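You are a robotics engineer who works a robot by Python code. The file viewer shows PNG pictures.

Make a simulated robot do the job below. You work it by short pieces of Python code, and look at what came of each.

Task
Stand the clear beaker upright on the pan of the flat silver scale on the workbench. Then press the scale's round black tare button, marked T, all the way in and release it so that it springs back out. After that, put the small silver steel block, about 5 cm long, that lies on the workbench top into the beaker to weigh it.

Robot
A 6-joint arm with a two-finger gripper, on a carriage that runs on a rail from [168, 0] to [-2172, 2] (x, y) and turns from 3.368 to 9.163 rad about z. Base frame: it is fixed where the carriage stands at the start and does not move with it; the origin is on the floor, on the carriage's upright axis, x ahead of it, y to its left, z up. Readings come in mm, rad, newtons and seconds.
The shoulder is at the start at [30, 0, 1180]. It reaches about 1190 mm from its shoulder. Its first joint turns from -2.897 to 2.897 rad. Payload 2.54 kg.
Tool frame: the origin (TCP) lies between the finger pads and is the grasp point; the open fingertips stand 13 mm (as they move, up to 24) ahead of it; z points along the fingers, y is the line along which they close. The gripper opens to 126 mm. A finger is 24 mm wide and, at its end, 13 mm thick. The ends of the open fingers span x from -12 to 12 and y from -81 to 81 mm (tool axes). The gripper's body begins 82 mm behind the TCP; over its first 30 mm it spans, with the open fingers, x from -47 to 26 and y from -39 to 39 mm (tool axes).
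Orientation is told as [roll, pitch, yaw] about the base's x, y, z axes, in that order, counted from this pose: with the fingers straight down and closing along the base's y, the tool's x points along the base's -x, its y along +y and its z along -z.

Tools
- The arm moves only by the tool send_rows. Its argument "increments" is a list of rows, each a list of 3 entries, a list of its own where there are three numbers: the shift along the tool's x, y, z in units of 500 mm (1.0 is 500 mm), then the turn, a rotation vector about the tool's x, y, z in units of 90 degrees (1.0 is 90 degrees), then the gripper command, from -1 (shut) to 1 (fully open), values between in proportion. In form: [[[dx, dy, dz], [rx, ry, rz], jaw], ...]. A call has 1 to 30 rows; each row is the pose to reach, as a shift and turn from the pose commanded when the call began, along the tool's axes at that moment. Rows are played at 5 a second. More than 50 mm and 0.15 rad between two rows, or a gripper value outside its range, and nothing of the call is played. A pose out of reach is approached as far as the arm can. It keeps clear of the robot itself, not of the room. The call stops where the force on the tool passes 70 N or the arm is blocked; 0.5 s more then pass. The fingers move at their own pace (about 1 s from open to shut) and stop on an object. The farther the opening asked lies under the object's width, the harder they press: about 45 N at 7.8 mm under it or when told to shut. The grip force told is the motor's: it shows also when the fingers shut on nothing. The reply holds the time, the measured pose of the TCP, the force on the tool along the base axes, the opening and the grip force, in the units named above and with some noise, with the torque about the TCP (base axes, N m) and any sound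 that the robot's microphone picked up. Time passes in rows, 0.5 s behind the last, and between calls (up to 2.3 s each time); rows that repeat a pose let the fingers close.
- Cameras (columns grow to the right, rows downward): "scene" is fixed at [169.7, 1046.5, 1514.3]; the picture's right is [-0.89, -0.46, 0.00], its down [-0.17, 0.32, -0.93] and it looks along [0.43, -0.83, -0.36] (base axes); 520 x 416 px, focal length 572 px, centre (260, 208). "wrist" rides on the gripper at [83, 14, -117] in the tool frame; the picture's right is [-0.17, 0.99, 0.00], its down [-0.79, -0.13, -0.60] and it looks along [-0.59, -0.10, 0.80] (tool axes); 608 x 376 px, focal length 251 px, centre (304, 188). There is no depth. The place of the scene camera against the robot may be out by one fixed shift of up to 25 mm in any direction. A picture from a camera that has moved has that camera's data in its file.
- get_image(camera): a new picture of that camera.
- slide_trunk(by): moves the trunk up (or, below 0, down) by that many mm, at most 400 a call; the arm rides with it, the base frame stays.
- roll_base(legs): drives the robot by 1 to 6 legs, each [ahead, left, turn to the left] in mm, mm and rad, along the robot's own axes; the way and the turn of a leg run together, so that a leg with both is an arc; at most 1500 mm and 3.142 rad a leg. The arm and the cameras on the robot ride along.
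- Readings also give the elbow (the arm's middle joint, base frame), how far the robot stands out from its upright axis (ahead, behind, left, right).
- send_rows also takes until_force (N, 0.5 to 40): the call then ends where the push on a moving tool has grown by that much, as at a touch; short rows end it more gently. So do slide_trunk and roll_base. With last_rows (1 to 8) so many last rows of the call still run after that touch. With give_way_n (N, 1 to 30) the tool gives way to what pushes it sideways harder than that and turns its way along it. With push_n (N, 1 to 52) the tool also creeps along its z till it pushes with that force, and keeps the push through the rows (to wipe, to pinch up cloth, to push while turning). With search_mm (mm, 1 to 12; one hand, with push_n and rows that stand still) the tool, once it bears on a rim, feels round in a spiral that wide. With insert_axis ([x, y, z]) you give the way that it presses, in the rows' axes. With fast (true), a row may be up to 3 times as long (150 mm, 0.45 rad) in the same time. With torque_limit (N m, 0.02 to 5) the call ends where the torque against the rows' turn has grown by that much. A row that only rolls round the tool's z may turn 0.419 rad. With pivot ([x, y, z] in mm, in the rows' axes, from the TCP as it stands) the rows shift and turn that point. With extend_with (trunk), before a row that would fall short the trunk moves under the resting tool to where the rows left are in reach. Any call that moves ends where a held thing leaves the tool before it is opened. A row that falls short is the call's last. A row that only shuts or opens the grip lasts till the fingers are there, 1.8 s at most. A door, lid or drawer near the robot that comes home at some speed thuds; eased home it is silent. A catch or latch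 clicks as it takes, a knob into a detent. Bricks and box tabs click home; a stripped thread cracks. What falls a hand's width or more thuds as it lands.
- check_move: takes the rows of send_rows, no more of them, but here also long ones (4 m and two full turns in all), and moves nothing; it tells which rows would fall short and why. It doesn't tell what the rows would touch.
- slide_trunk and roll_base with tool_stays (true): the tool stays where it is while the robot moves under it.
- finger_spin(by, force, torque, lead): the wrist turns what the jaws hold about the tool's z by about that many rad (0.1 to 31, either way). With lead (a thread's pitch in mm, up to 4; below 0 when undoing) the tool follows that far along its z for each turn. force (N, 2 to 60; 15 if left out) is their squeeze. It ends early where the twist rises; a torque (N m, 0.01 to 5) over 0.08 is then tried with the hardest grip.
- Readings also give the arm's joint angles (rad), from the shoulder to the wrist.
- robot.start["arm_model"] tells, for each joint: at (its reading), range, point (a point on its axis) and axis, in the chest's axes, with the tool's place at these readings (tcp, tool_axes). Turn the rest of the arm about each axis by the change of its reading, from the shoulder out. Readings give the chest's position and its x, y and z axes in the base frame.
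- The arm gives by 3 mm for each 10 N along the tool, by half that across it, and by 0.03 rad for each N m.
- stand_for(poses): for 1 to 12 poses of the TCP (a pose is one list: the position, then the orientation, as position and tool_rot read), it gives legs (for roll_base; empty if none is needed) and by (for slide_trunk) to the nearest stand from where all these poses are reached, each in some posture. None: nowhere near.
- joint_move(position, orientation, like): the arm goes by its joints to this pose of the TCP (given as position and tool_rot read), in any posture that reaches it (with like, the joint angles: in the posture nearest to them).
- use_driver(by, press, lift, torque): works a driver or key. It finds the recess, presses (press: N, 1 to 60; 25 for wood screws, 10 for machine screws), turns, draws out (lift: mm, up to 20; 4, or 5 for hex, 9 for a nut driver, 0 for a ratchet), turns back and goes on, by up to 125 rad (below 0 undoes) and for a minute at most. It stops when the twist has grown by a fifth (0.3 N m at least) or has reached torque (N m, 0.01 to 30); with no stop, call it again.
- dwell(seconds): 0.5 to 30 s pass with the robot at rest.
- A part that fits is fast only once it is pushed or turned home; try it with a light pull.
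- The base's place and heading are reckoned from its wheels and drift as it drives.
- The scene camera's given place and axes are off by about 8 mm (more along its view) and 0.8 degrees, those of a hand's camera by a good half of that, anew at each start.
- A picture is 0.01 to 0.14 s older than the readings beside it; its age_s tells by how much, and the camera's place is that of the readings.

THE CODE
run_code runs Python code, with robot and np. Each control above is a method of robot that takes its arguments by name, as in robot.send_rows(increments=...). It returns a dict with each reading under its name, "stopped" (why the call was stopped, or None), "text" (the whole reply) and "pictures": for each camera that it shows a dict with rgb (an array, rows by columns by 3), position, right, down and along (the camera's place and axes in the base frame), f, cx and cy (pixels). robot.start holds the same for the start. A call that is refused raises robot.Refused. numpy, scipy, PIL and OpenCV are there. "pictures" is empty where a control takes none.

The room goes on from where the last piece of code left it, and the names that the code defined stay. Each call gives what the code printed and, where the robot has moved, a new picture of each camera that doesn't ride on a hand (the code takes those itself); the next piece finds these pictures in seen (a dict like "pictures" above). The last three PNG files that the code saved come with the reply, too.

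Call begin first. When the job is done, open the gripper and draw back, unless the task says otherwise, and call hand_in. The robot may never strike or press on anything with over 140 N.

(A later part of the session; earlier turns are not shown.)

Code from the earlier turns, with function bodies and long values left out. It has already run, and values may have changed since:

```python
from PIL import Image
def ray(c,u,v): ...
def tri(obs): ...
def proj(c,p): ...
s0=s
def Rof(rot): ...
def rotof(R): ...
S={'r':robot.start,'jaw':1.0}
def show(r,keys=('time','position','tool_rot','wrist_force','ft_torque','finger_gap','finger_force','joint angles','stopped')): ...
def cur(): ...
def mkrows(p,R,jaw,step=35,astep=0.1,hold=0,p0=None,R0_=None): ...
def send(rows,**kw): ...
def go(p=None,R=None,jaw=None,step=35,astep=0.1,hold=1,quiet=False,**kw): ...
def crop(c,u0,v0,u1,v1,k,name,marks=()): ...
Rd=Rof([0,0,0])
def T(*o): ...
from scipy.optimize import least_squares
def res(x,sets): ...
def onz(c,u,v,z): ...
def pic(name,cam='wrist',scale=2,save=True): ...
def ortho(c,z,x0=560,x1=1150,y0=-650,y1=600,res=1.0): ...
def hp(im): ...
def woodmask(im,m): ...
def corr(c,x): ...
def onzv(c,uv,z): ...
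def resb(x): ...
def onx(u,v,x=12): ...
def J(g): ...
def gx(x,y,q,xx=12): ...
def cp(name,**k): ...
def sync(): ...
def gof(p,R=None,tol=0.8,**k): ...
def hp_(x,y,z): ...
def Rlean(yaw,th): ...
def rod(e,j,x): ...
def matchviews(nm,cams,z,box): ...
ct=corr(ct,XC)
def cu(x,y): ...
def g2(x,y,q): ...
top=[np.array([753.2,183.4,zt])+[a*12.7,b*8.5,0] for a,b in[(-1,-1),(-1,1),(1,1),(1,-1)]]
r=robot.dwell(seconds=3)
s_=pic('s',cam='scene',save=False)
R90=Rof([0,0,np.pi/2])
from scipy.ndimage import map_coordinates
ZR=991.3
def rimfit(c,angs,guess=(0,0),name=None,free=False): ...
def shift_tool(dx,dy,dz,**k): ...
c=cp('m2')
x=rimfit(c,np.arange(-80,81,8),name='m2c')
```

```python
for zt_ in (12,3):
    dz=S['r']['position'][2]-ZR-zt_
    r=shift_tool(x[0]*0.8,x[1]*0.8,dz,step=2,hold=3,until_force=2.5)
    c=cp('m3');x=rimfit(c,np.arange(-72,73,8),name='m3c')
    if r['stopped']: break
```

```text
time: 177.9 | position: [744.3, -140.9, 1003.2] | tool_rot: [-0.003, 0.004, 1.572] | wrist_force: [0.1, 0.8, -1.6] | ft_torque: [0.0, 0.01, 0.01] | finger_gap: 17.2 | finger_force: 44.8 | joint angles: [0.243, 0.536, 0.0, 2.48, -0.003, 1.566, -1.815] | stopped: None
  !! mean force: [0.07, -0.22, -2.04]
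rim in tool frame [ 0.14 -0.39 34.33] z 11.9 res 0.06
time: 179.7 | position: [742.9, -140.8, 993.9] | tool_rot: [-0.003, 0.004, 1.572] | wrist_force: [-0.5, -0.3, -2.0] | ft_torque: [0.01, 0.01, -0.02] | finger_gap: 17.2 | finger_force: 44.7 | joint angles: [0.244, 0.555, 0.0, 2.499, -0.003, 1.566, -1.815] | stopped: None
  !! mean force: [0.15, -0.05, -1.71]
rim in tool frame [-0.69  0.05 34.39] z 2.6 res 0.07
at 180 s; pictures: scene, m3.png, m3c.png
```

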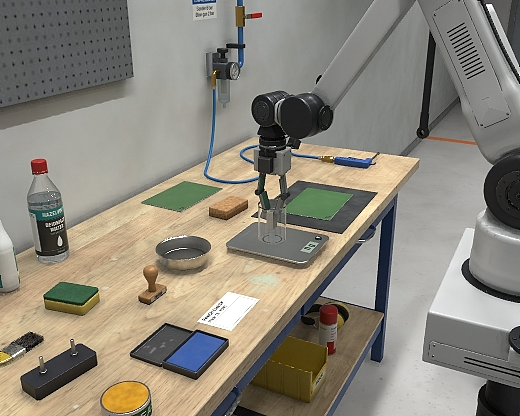

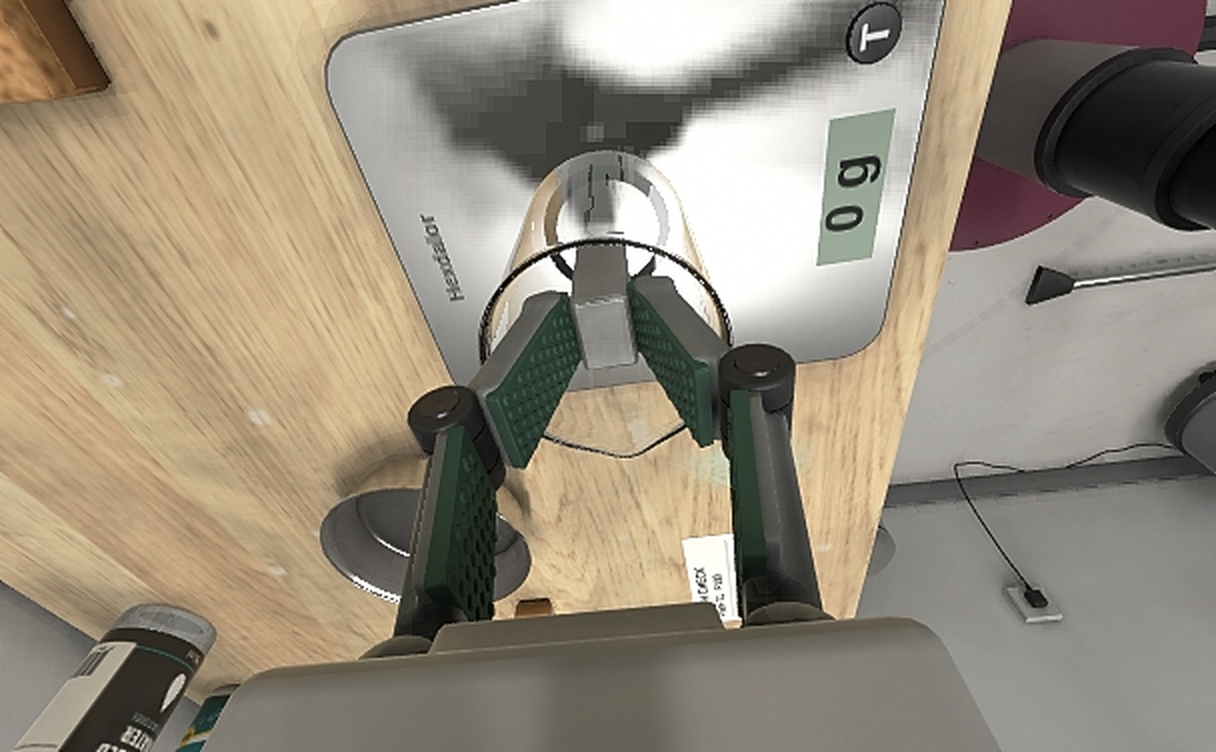

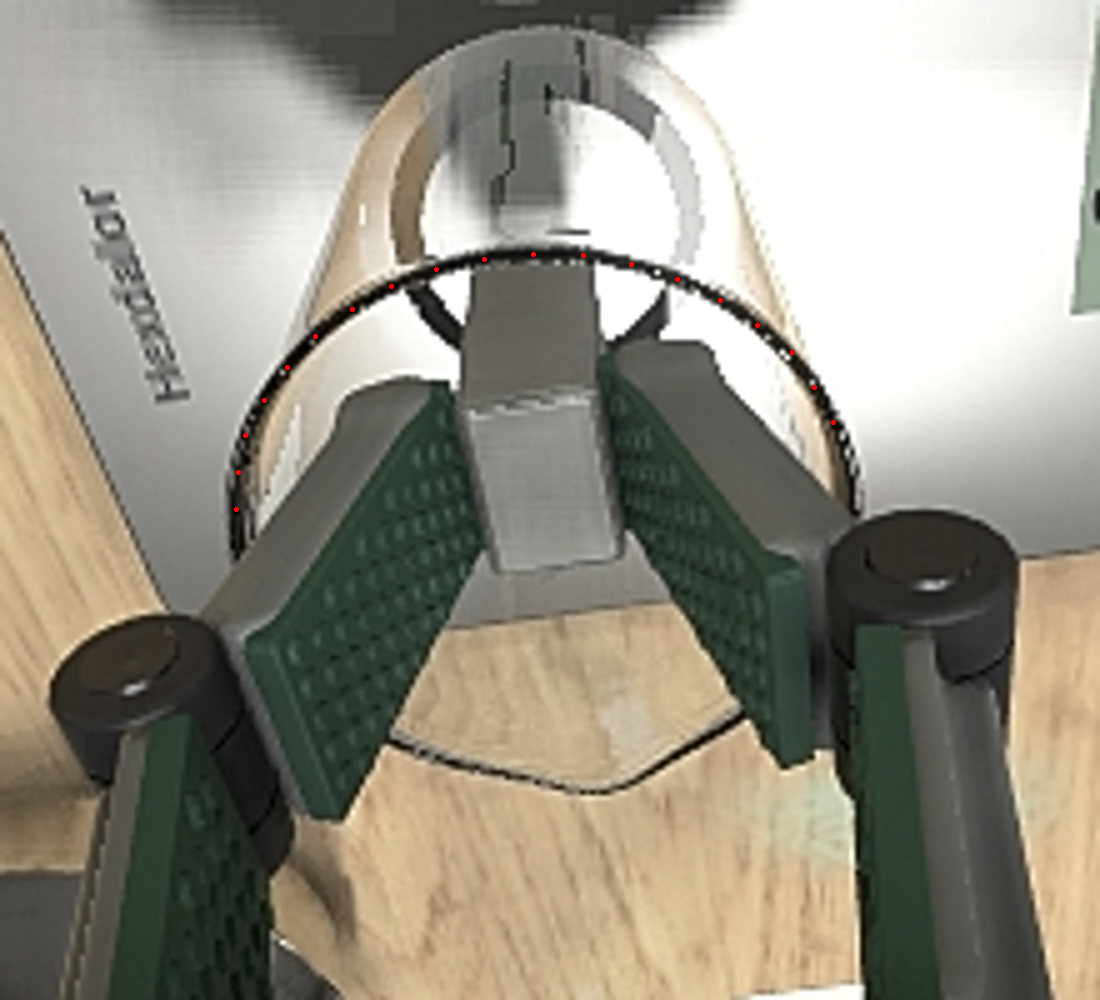

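```python
dz=S['r']['position'][2]-ZR+4.5
r=shift_tool(x[0]*0.5,x[1]*0.5,dz,step=1,hold=3,until_force=2.5)
c=cp('m4');x=rimfit(c,np.arange(-64,65,8),name='m4c')
```

```text
STOP/short stopped in row 7: the force on the tool changed by as much as was asked; the commanded pose now lies on the row's line, as far along as the tool got [ 1.23 -0.95  2.9 ]
time: 181.6
position: [744.1, -141.4, 989.7]
tool_rot: [-0.003, 0.004, 1.572]
wrist_force: [-1.9, 0.0, -2.2]
ft_torque: [-0.01, 0.0, 0.03]
finger_gap: 17.2
finger_force: 44.1
joint angles: [0.244, 0.562, 0.0, 2.506, -0.003, 1.566, -1.815]
elbow: [407.3, -58.3, 1557.0]
joints allow a turn about the tool's z of: [4.712, -1.047]
trunk travel left (down, up): [-400.0, 90.0]
robot x, y, heading: [146.9, -2.5, 0.003]
stands out: [642.0, 2550.0, 288.0, 251.0]
chest position: [147.3, 0.1, 1180.2]
chest axes: [[1.0, 0.0013, -0.0001], [-0.0013, 1.0, 0.0], [0.0001, 0.0, 1.0]]
stopped in row 7: the force on the tool changed by as much as was asked; the commanded pose now lies on the row's line, as far along as the tool got
rim in tool frame [ 0.31 -0.32 33.89] z -1.6 res 0.07
at 182 s; pictures: scene, m4.png, m4c.png
```

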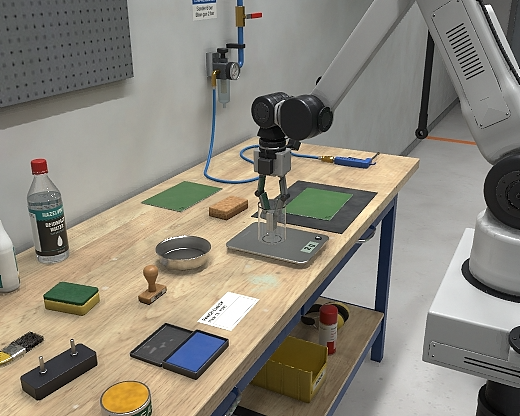

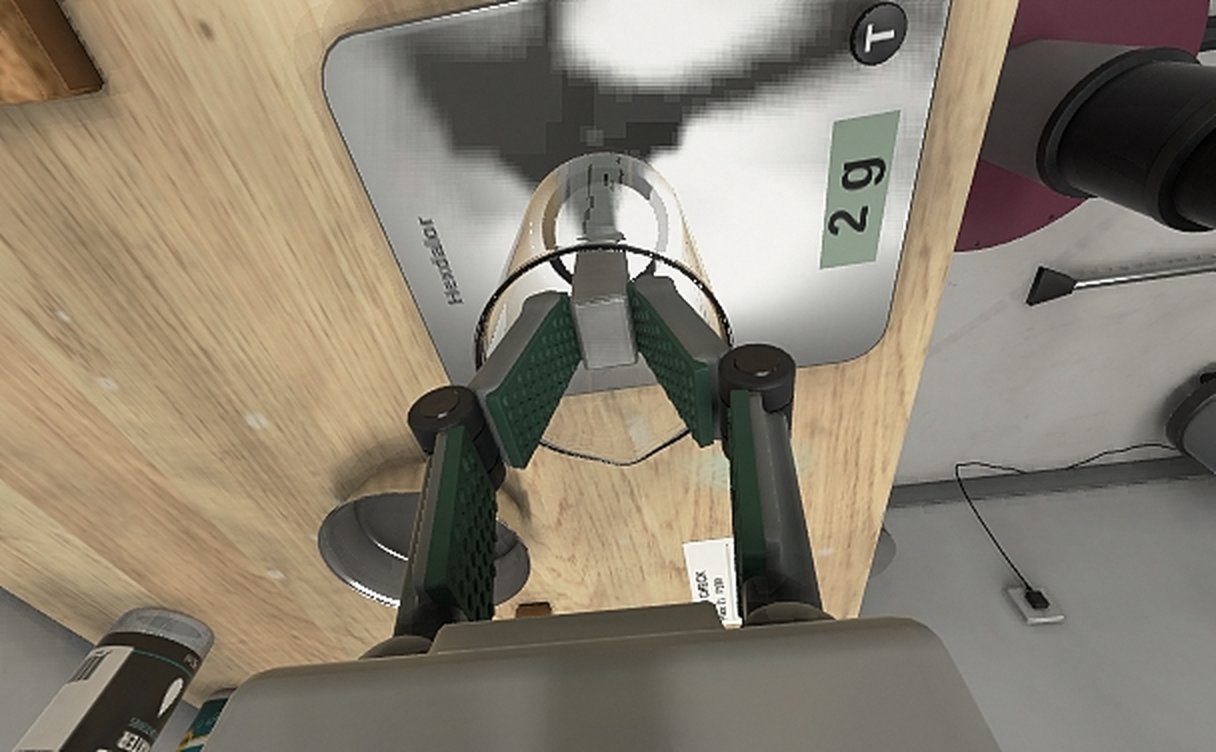

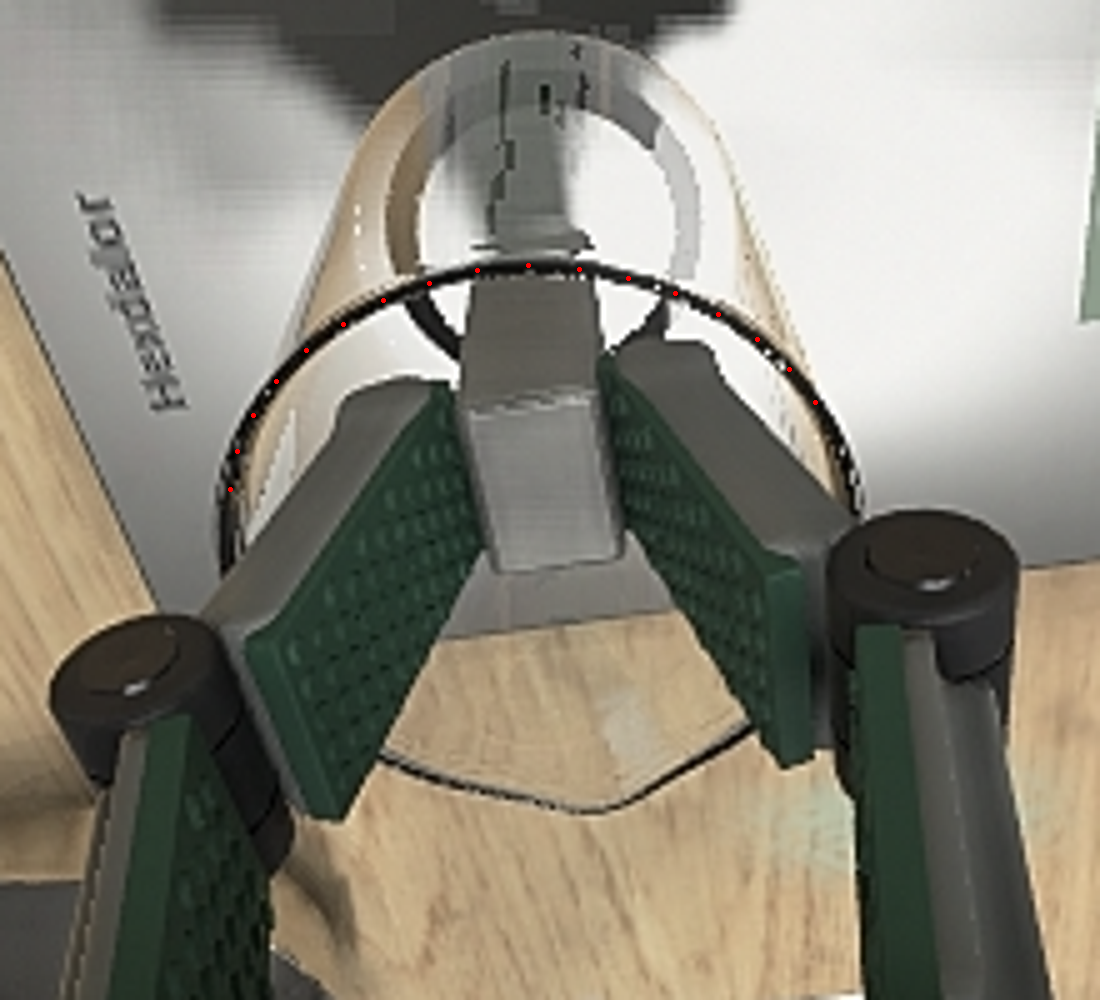

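```python
r=shift_tool(0,0,-3.8,step=1.3,hold=4)
c=cp('m5');x=rimfit(c,np.arange(-64,65,8),name='m5c')
```

```text
time: 183.1 | position: [742.9, -140.1, 993.6] | tool_rot: [-0.003, 0.004, 1.572] | wrist_force: [-0.1, 0.0, -0.7] | ft_torque: [-0.02, 0.0, 0.01] | finger_gap: 17.2 | finger_force: 45.0 | joint angles: [0.244, 0.553, 0.0, 2.501, -0.003, 1.566, -1.815] | stopped: None
  !! mean force: [-0.13, 0.32, -1.49]
rim in tool frame [-0.6  -0.61 34.5 ] z 2.3 res 0.11
at 183 s; pictures: scene, m5.png, m5c.png
```

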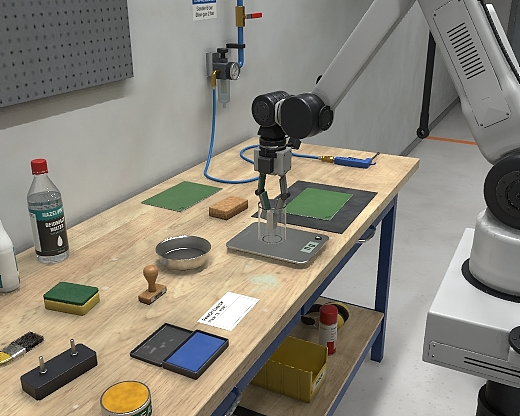

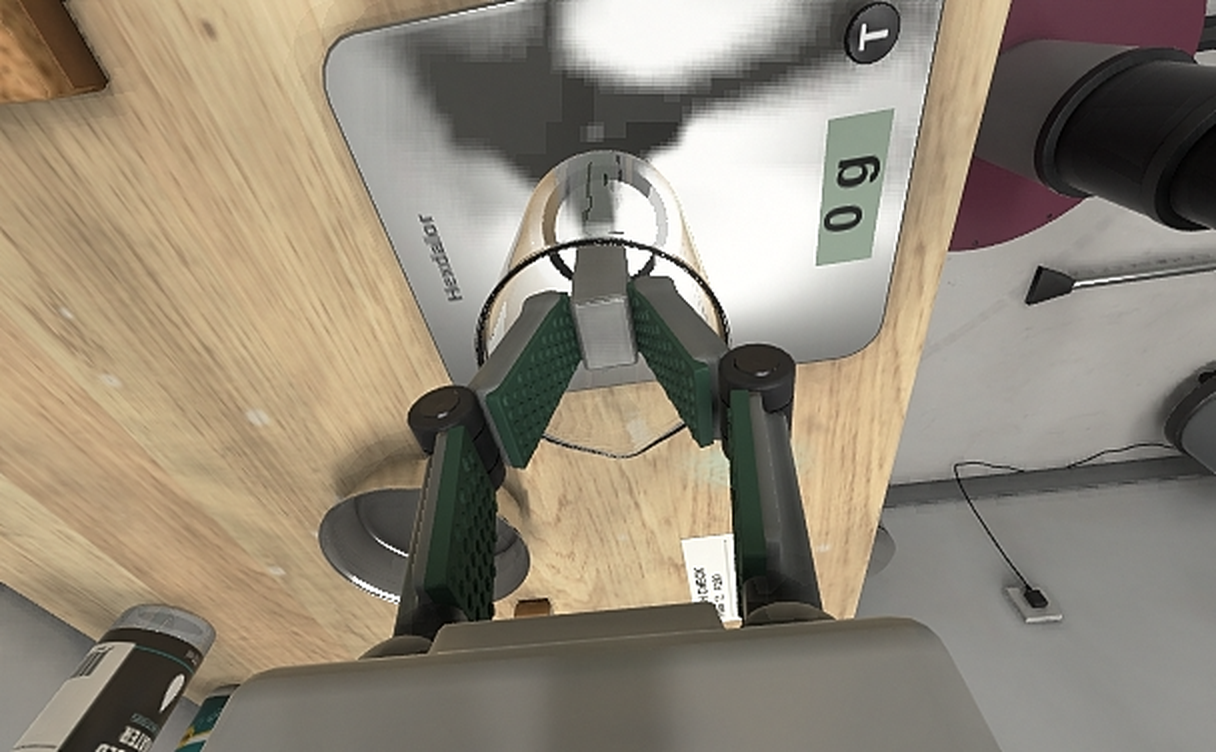

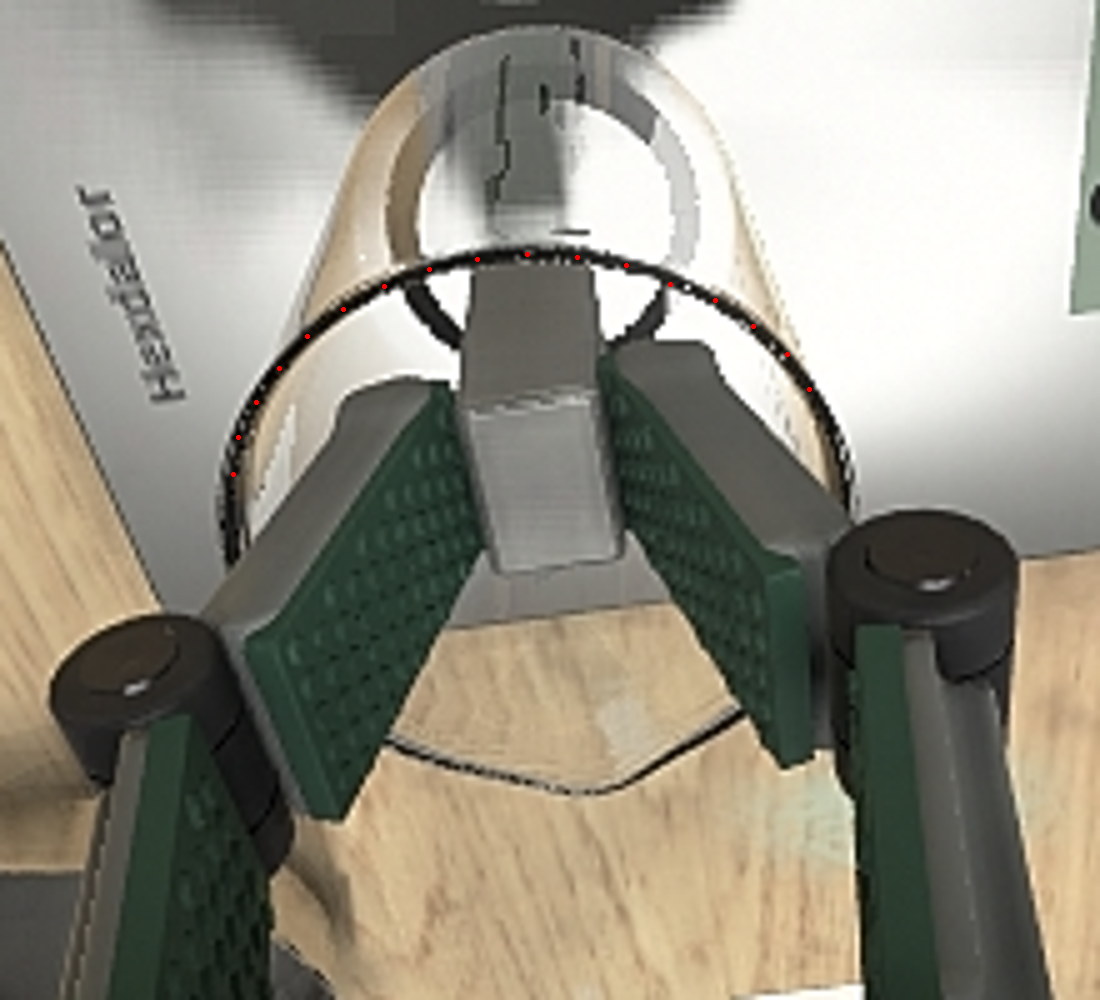

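```python
r=go(jaw=J(16.6),hold=3,quiet=True);print(r['finger_gap'],r['finger_force'])
r=go(jaw=J(19.9),hold=6,quiet=True);print(r['text'])
c=cp('m6');crop(c,194,70,414,270,5,'m6c')
```

```text
17.8 11.6
time: 185.8
position: [743.0, -140.1, 994.0]
tool_rot: [-0.003, 0.006, 1.572]
wrist_force: [0.0, 0.3, 0.2]
mean force: [0.06, 0.02, -0.24]
ft_torque: [0.02, -0.01, -0.03]
finger_gap: 17.9
finger_force: 0.2
joint angles: [0.244, 0.553, 0.0, 2.501, -0.003, 1.566, -1.815]
elbow: [404.3, -53.8, 1561.2]
joints allow a turn about the tool's z of: [4.712, -1.047]
trunk travel left (down, up): [-400.0, 90.0]
robot x, y, heading: [146.9, -2.5, 0.003]
stands out: [641.0, 2550.0, 288.0, 251.0]
chest position: [147.3, 0.1, 1180.2]
chest axes: [[1.0, 0.0013, 0.0], [-0.0013, 1.0, 0.0], [0.0, 0.0, 1.0]]
at 186 s; pictures: scene, m6.png, m6c.png
```

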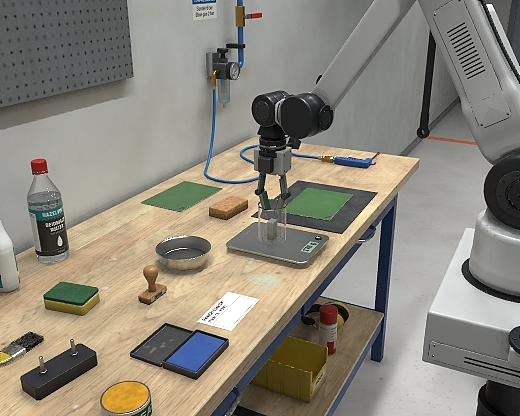

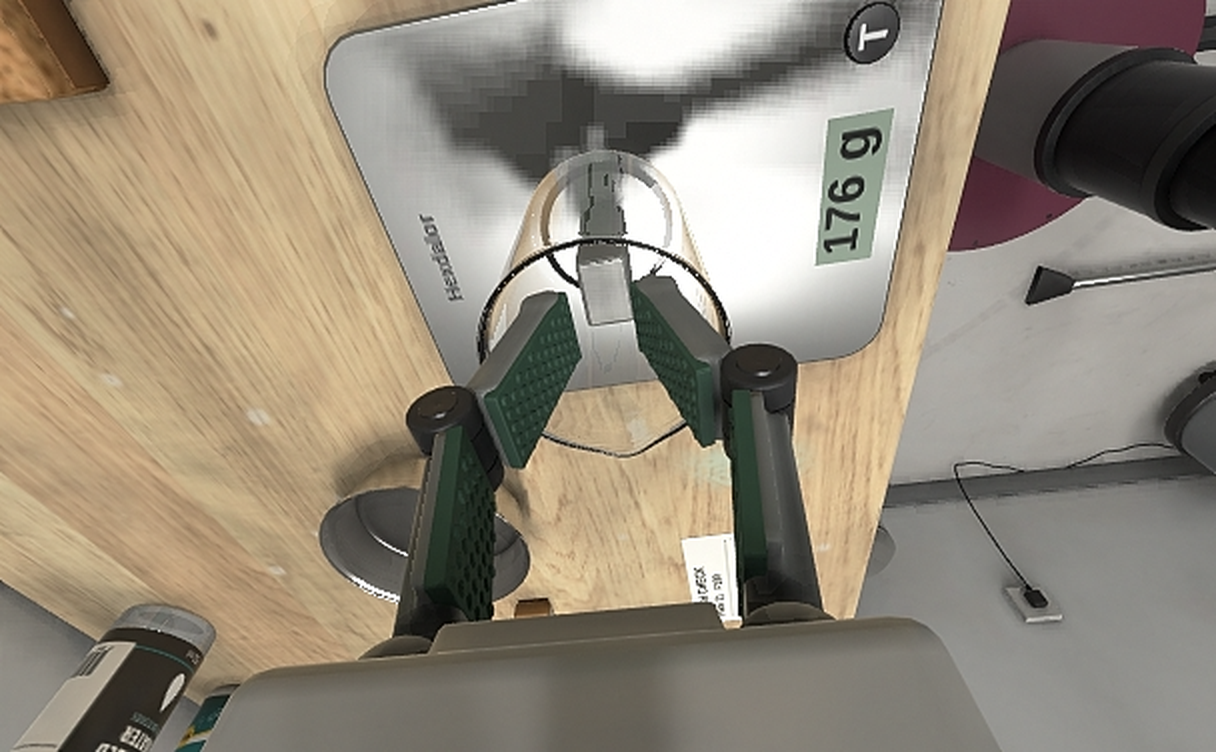

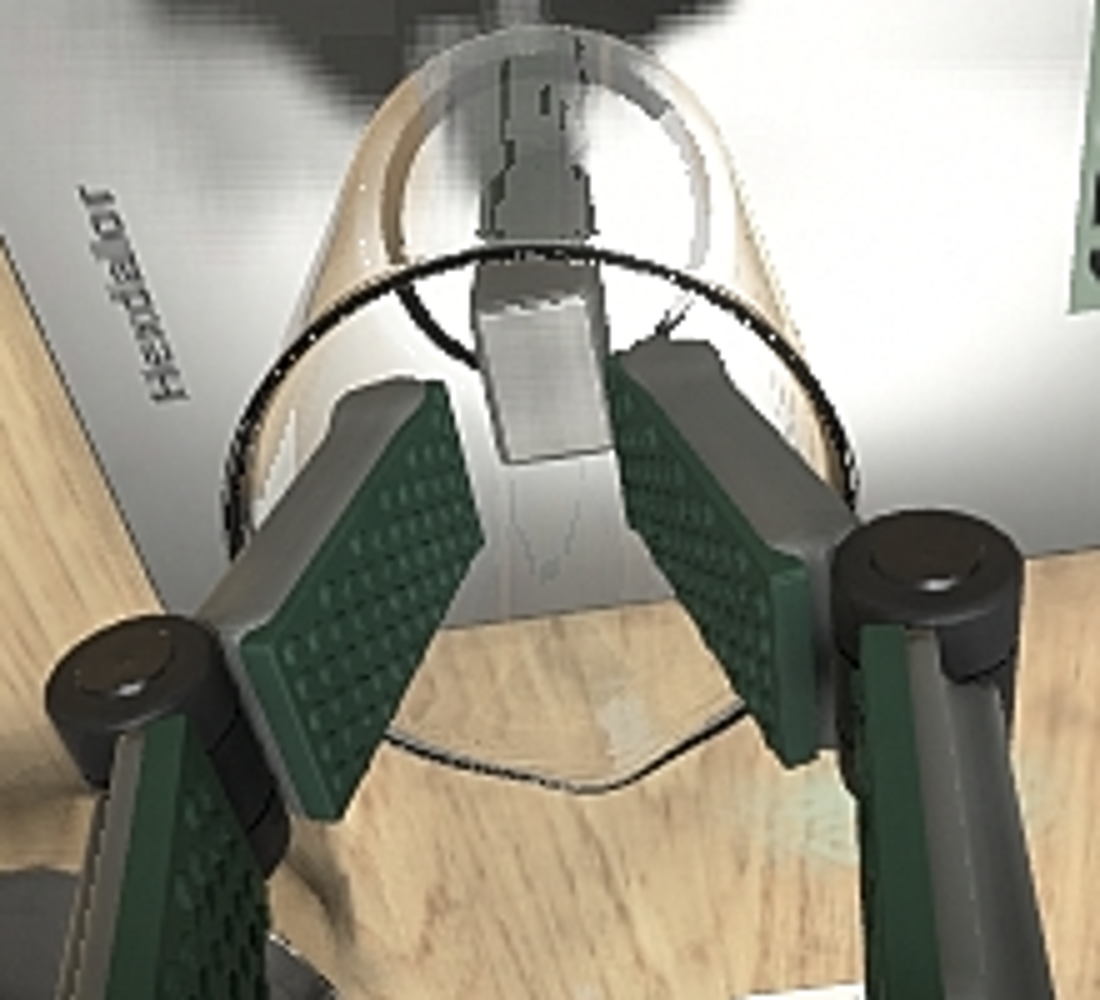

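```python
shift_tool(0,0,-30,step=4,hold=0,quiet=True)
shift_tool(0,0,-70,step=15,hold=1)
go(jaw=1.0,hold=5,quiet=True)
c=cp('n1')
go([660,-150,1160],Rd,step=20,hold=2)
r=robot.dwell(seconds=2);S['r']=r;show(r)
c=cp('n2')
s_=pic('s',cam='scene',save=False)
Image.fromarray(np.hstack([np.array(Image.fromarray(q['rgb']).crop((20,130,400,416)).resize((950,715),Image.BICUBIC)) for q in (s0,s_)])).save('cmp.png')
```

```text
time: 189.4 | position: [745.5, -141.1, 1092.6] | tool_rot: [-0.003, 0.004, 1.572] | wrist_force: [0.1, -0.4, 0.6] | ft_torque: [0.01, 0.01, 0.04] | finger_gap: 17.9 | finger_force: 0.4 | joint angles: [0.244, 0.384, 0.0, 2.269, -0.003, 1.566, -1.817] | stopped: None
time: 195.3 | position: [661.4, -148.1, 1159.7] | tool_rot: [0.007, -0.001, 0.002] | wrist_force: [0.1, 0.2, 0.3] | ft_torque: [0.01, 0.01, 0.02] | finger_gap: 124.4 | finger_force: 0.1 | joint angles: [0.304, 0.138, 0.0, 2.152, 0.005, 1.571, -0.304] | stopped: None
  !! mean force: [-0.23, 0.25, -0.18]
time: 197.3 | position: [661.2, -148.0, 1159.8] | tool_rot: [0.007, -0.001, 0.002] | wrist_force: [0.3, -1.0, -0.8] | ft_torque: [-0.03, 0.0, 0.05] | finger_gap: 124.0 | finger_force: 0.1 | joint angles: [0.304, 0.138, 0.0, 2.152, 0.005, 1.573, -0.304] | stopped: None
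  !! mean force: [0.06, 0.08, -0.15]
at 197 s; pictures: scene, n1.png, n2.png, cmp.png
```

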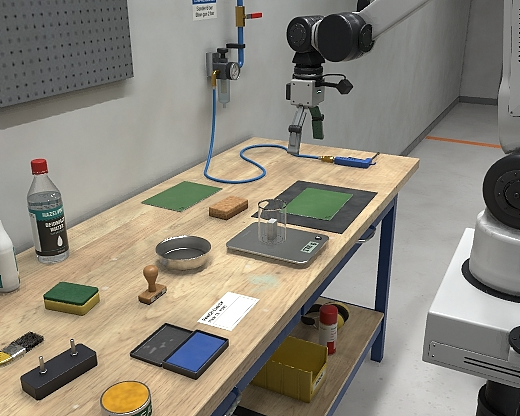

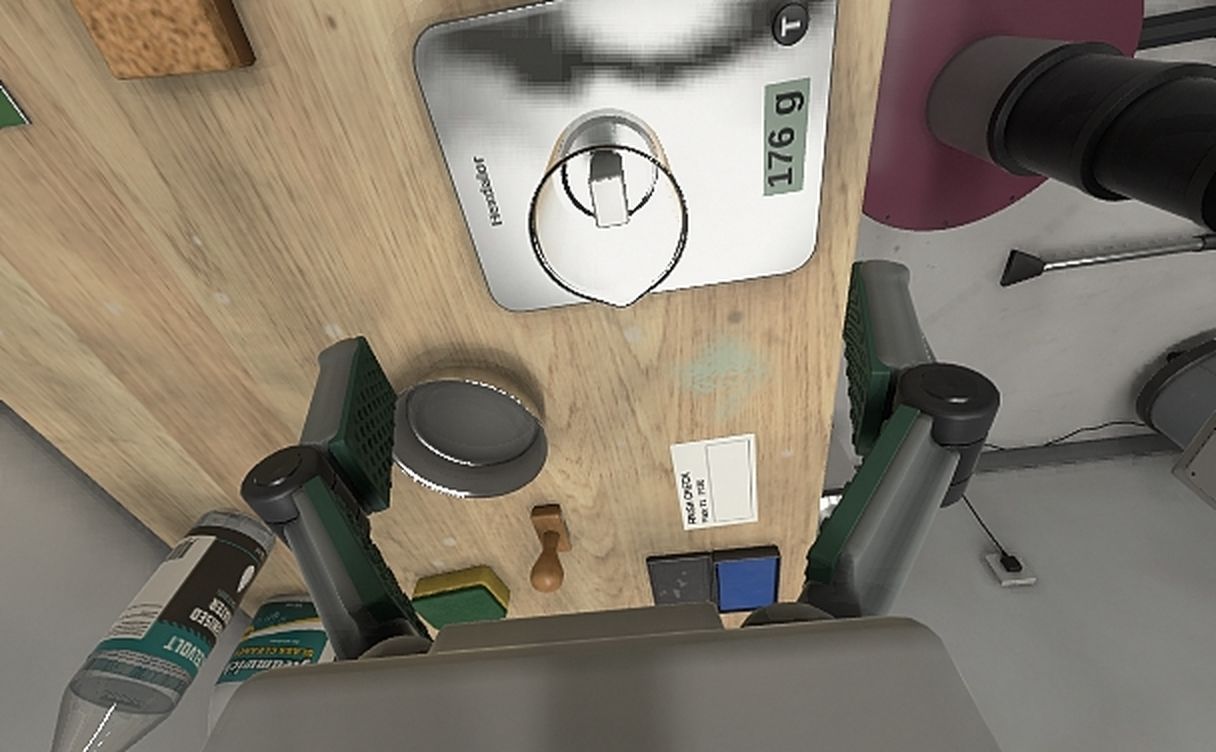

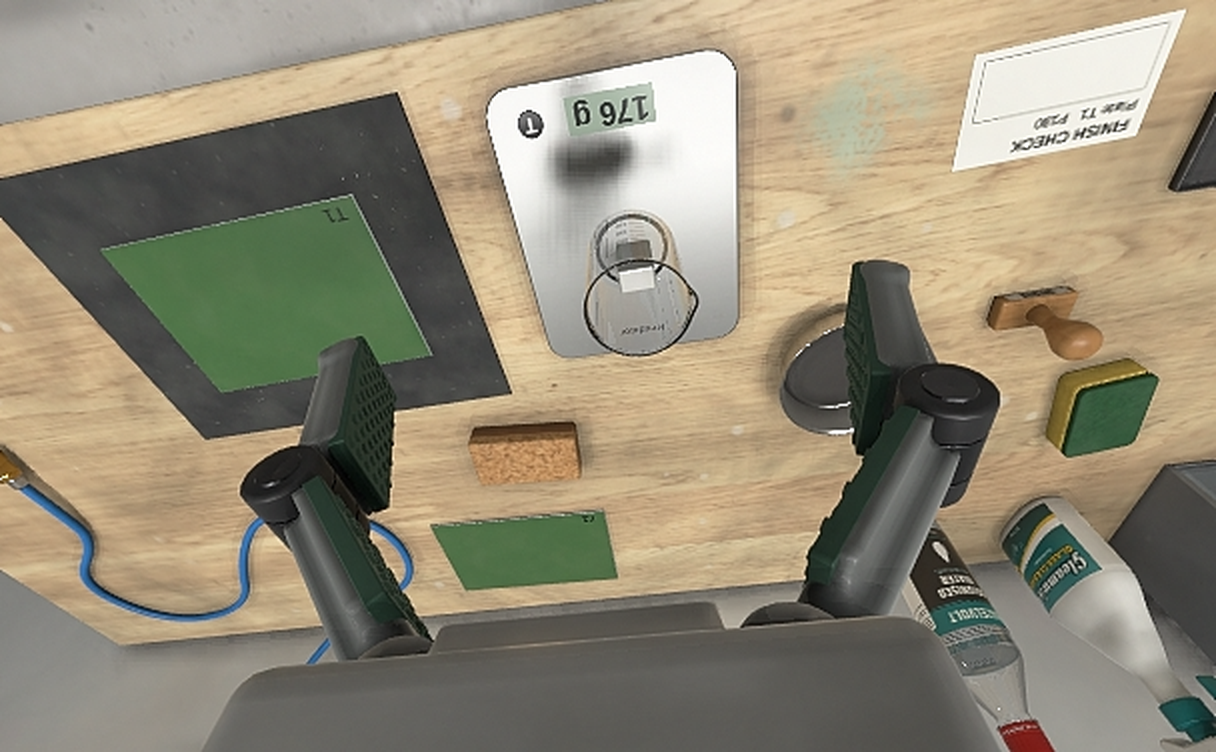

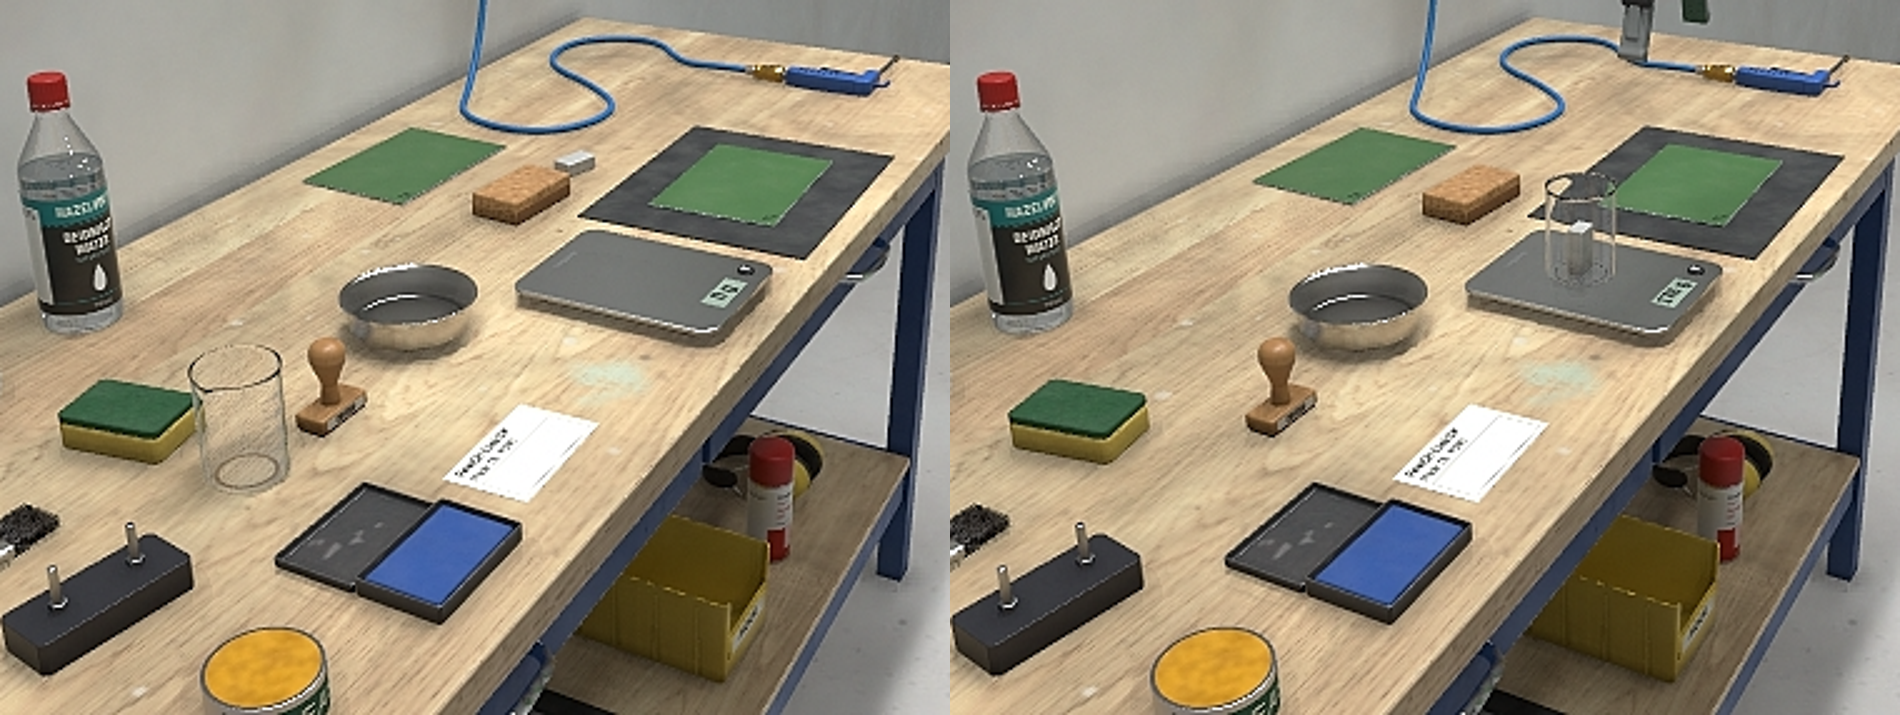

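Request:
hand_in()

```text
Handed in.
```

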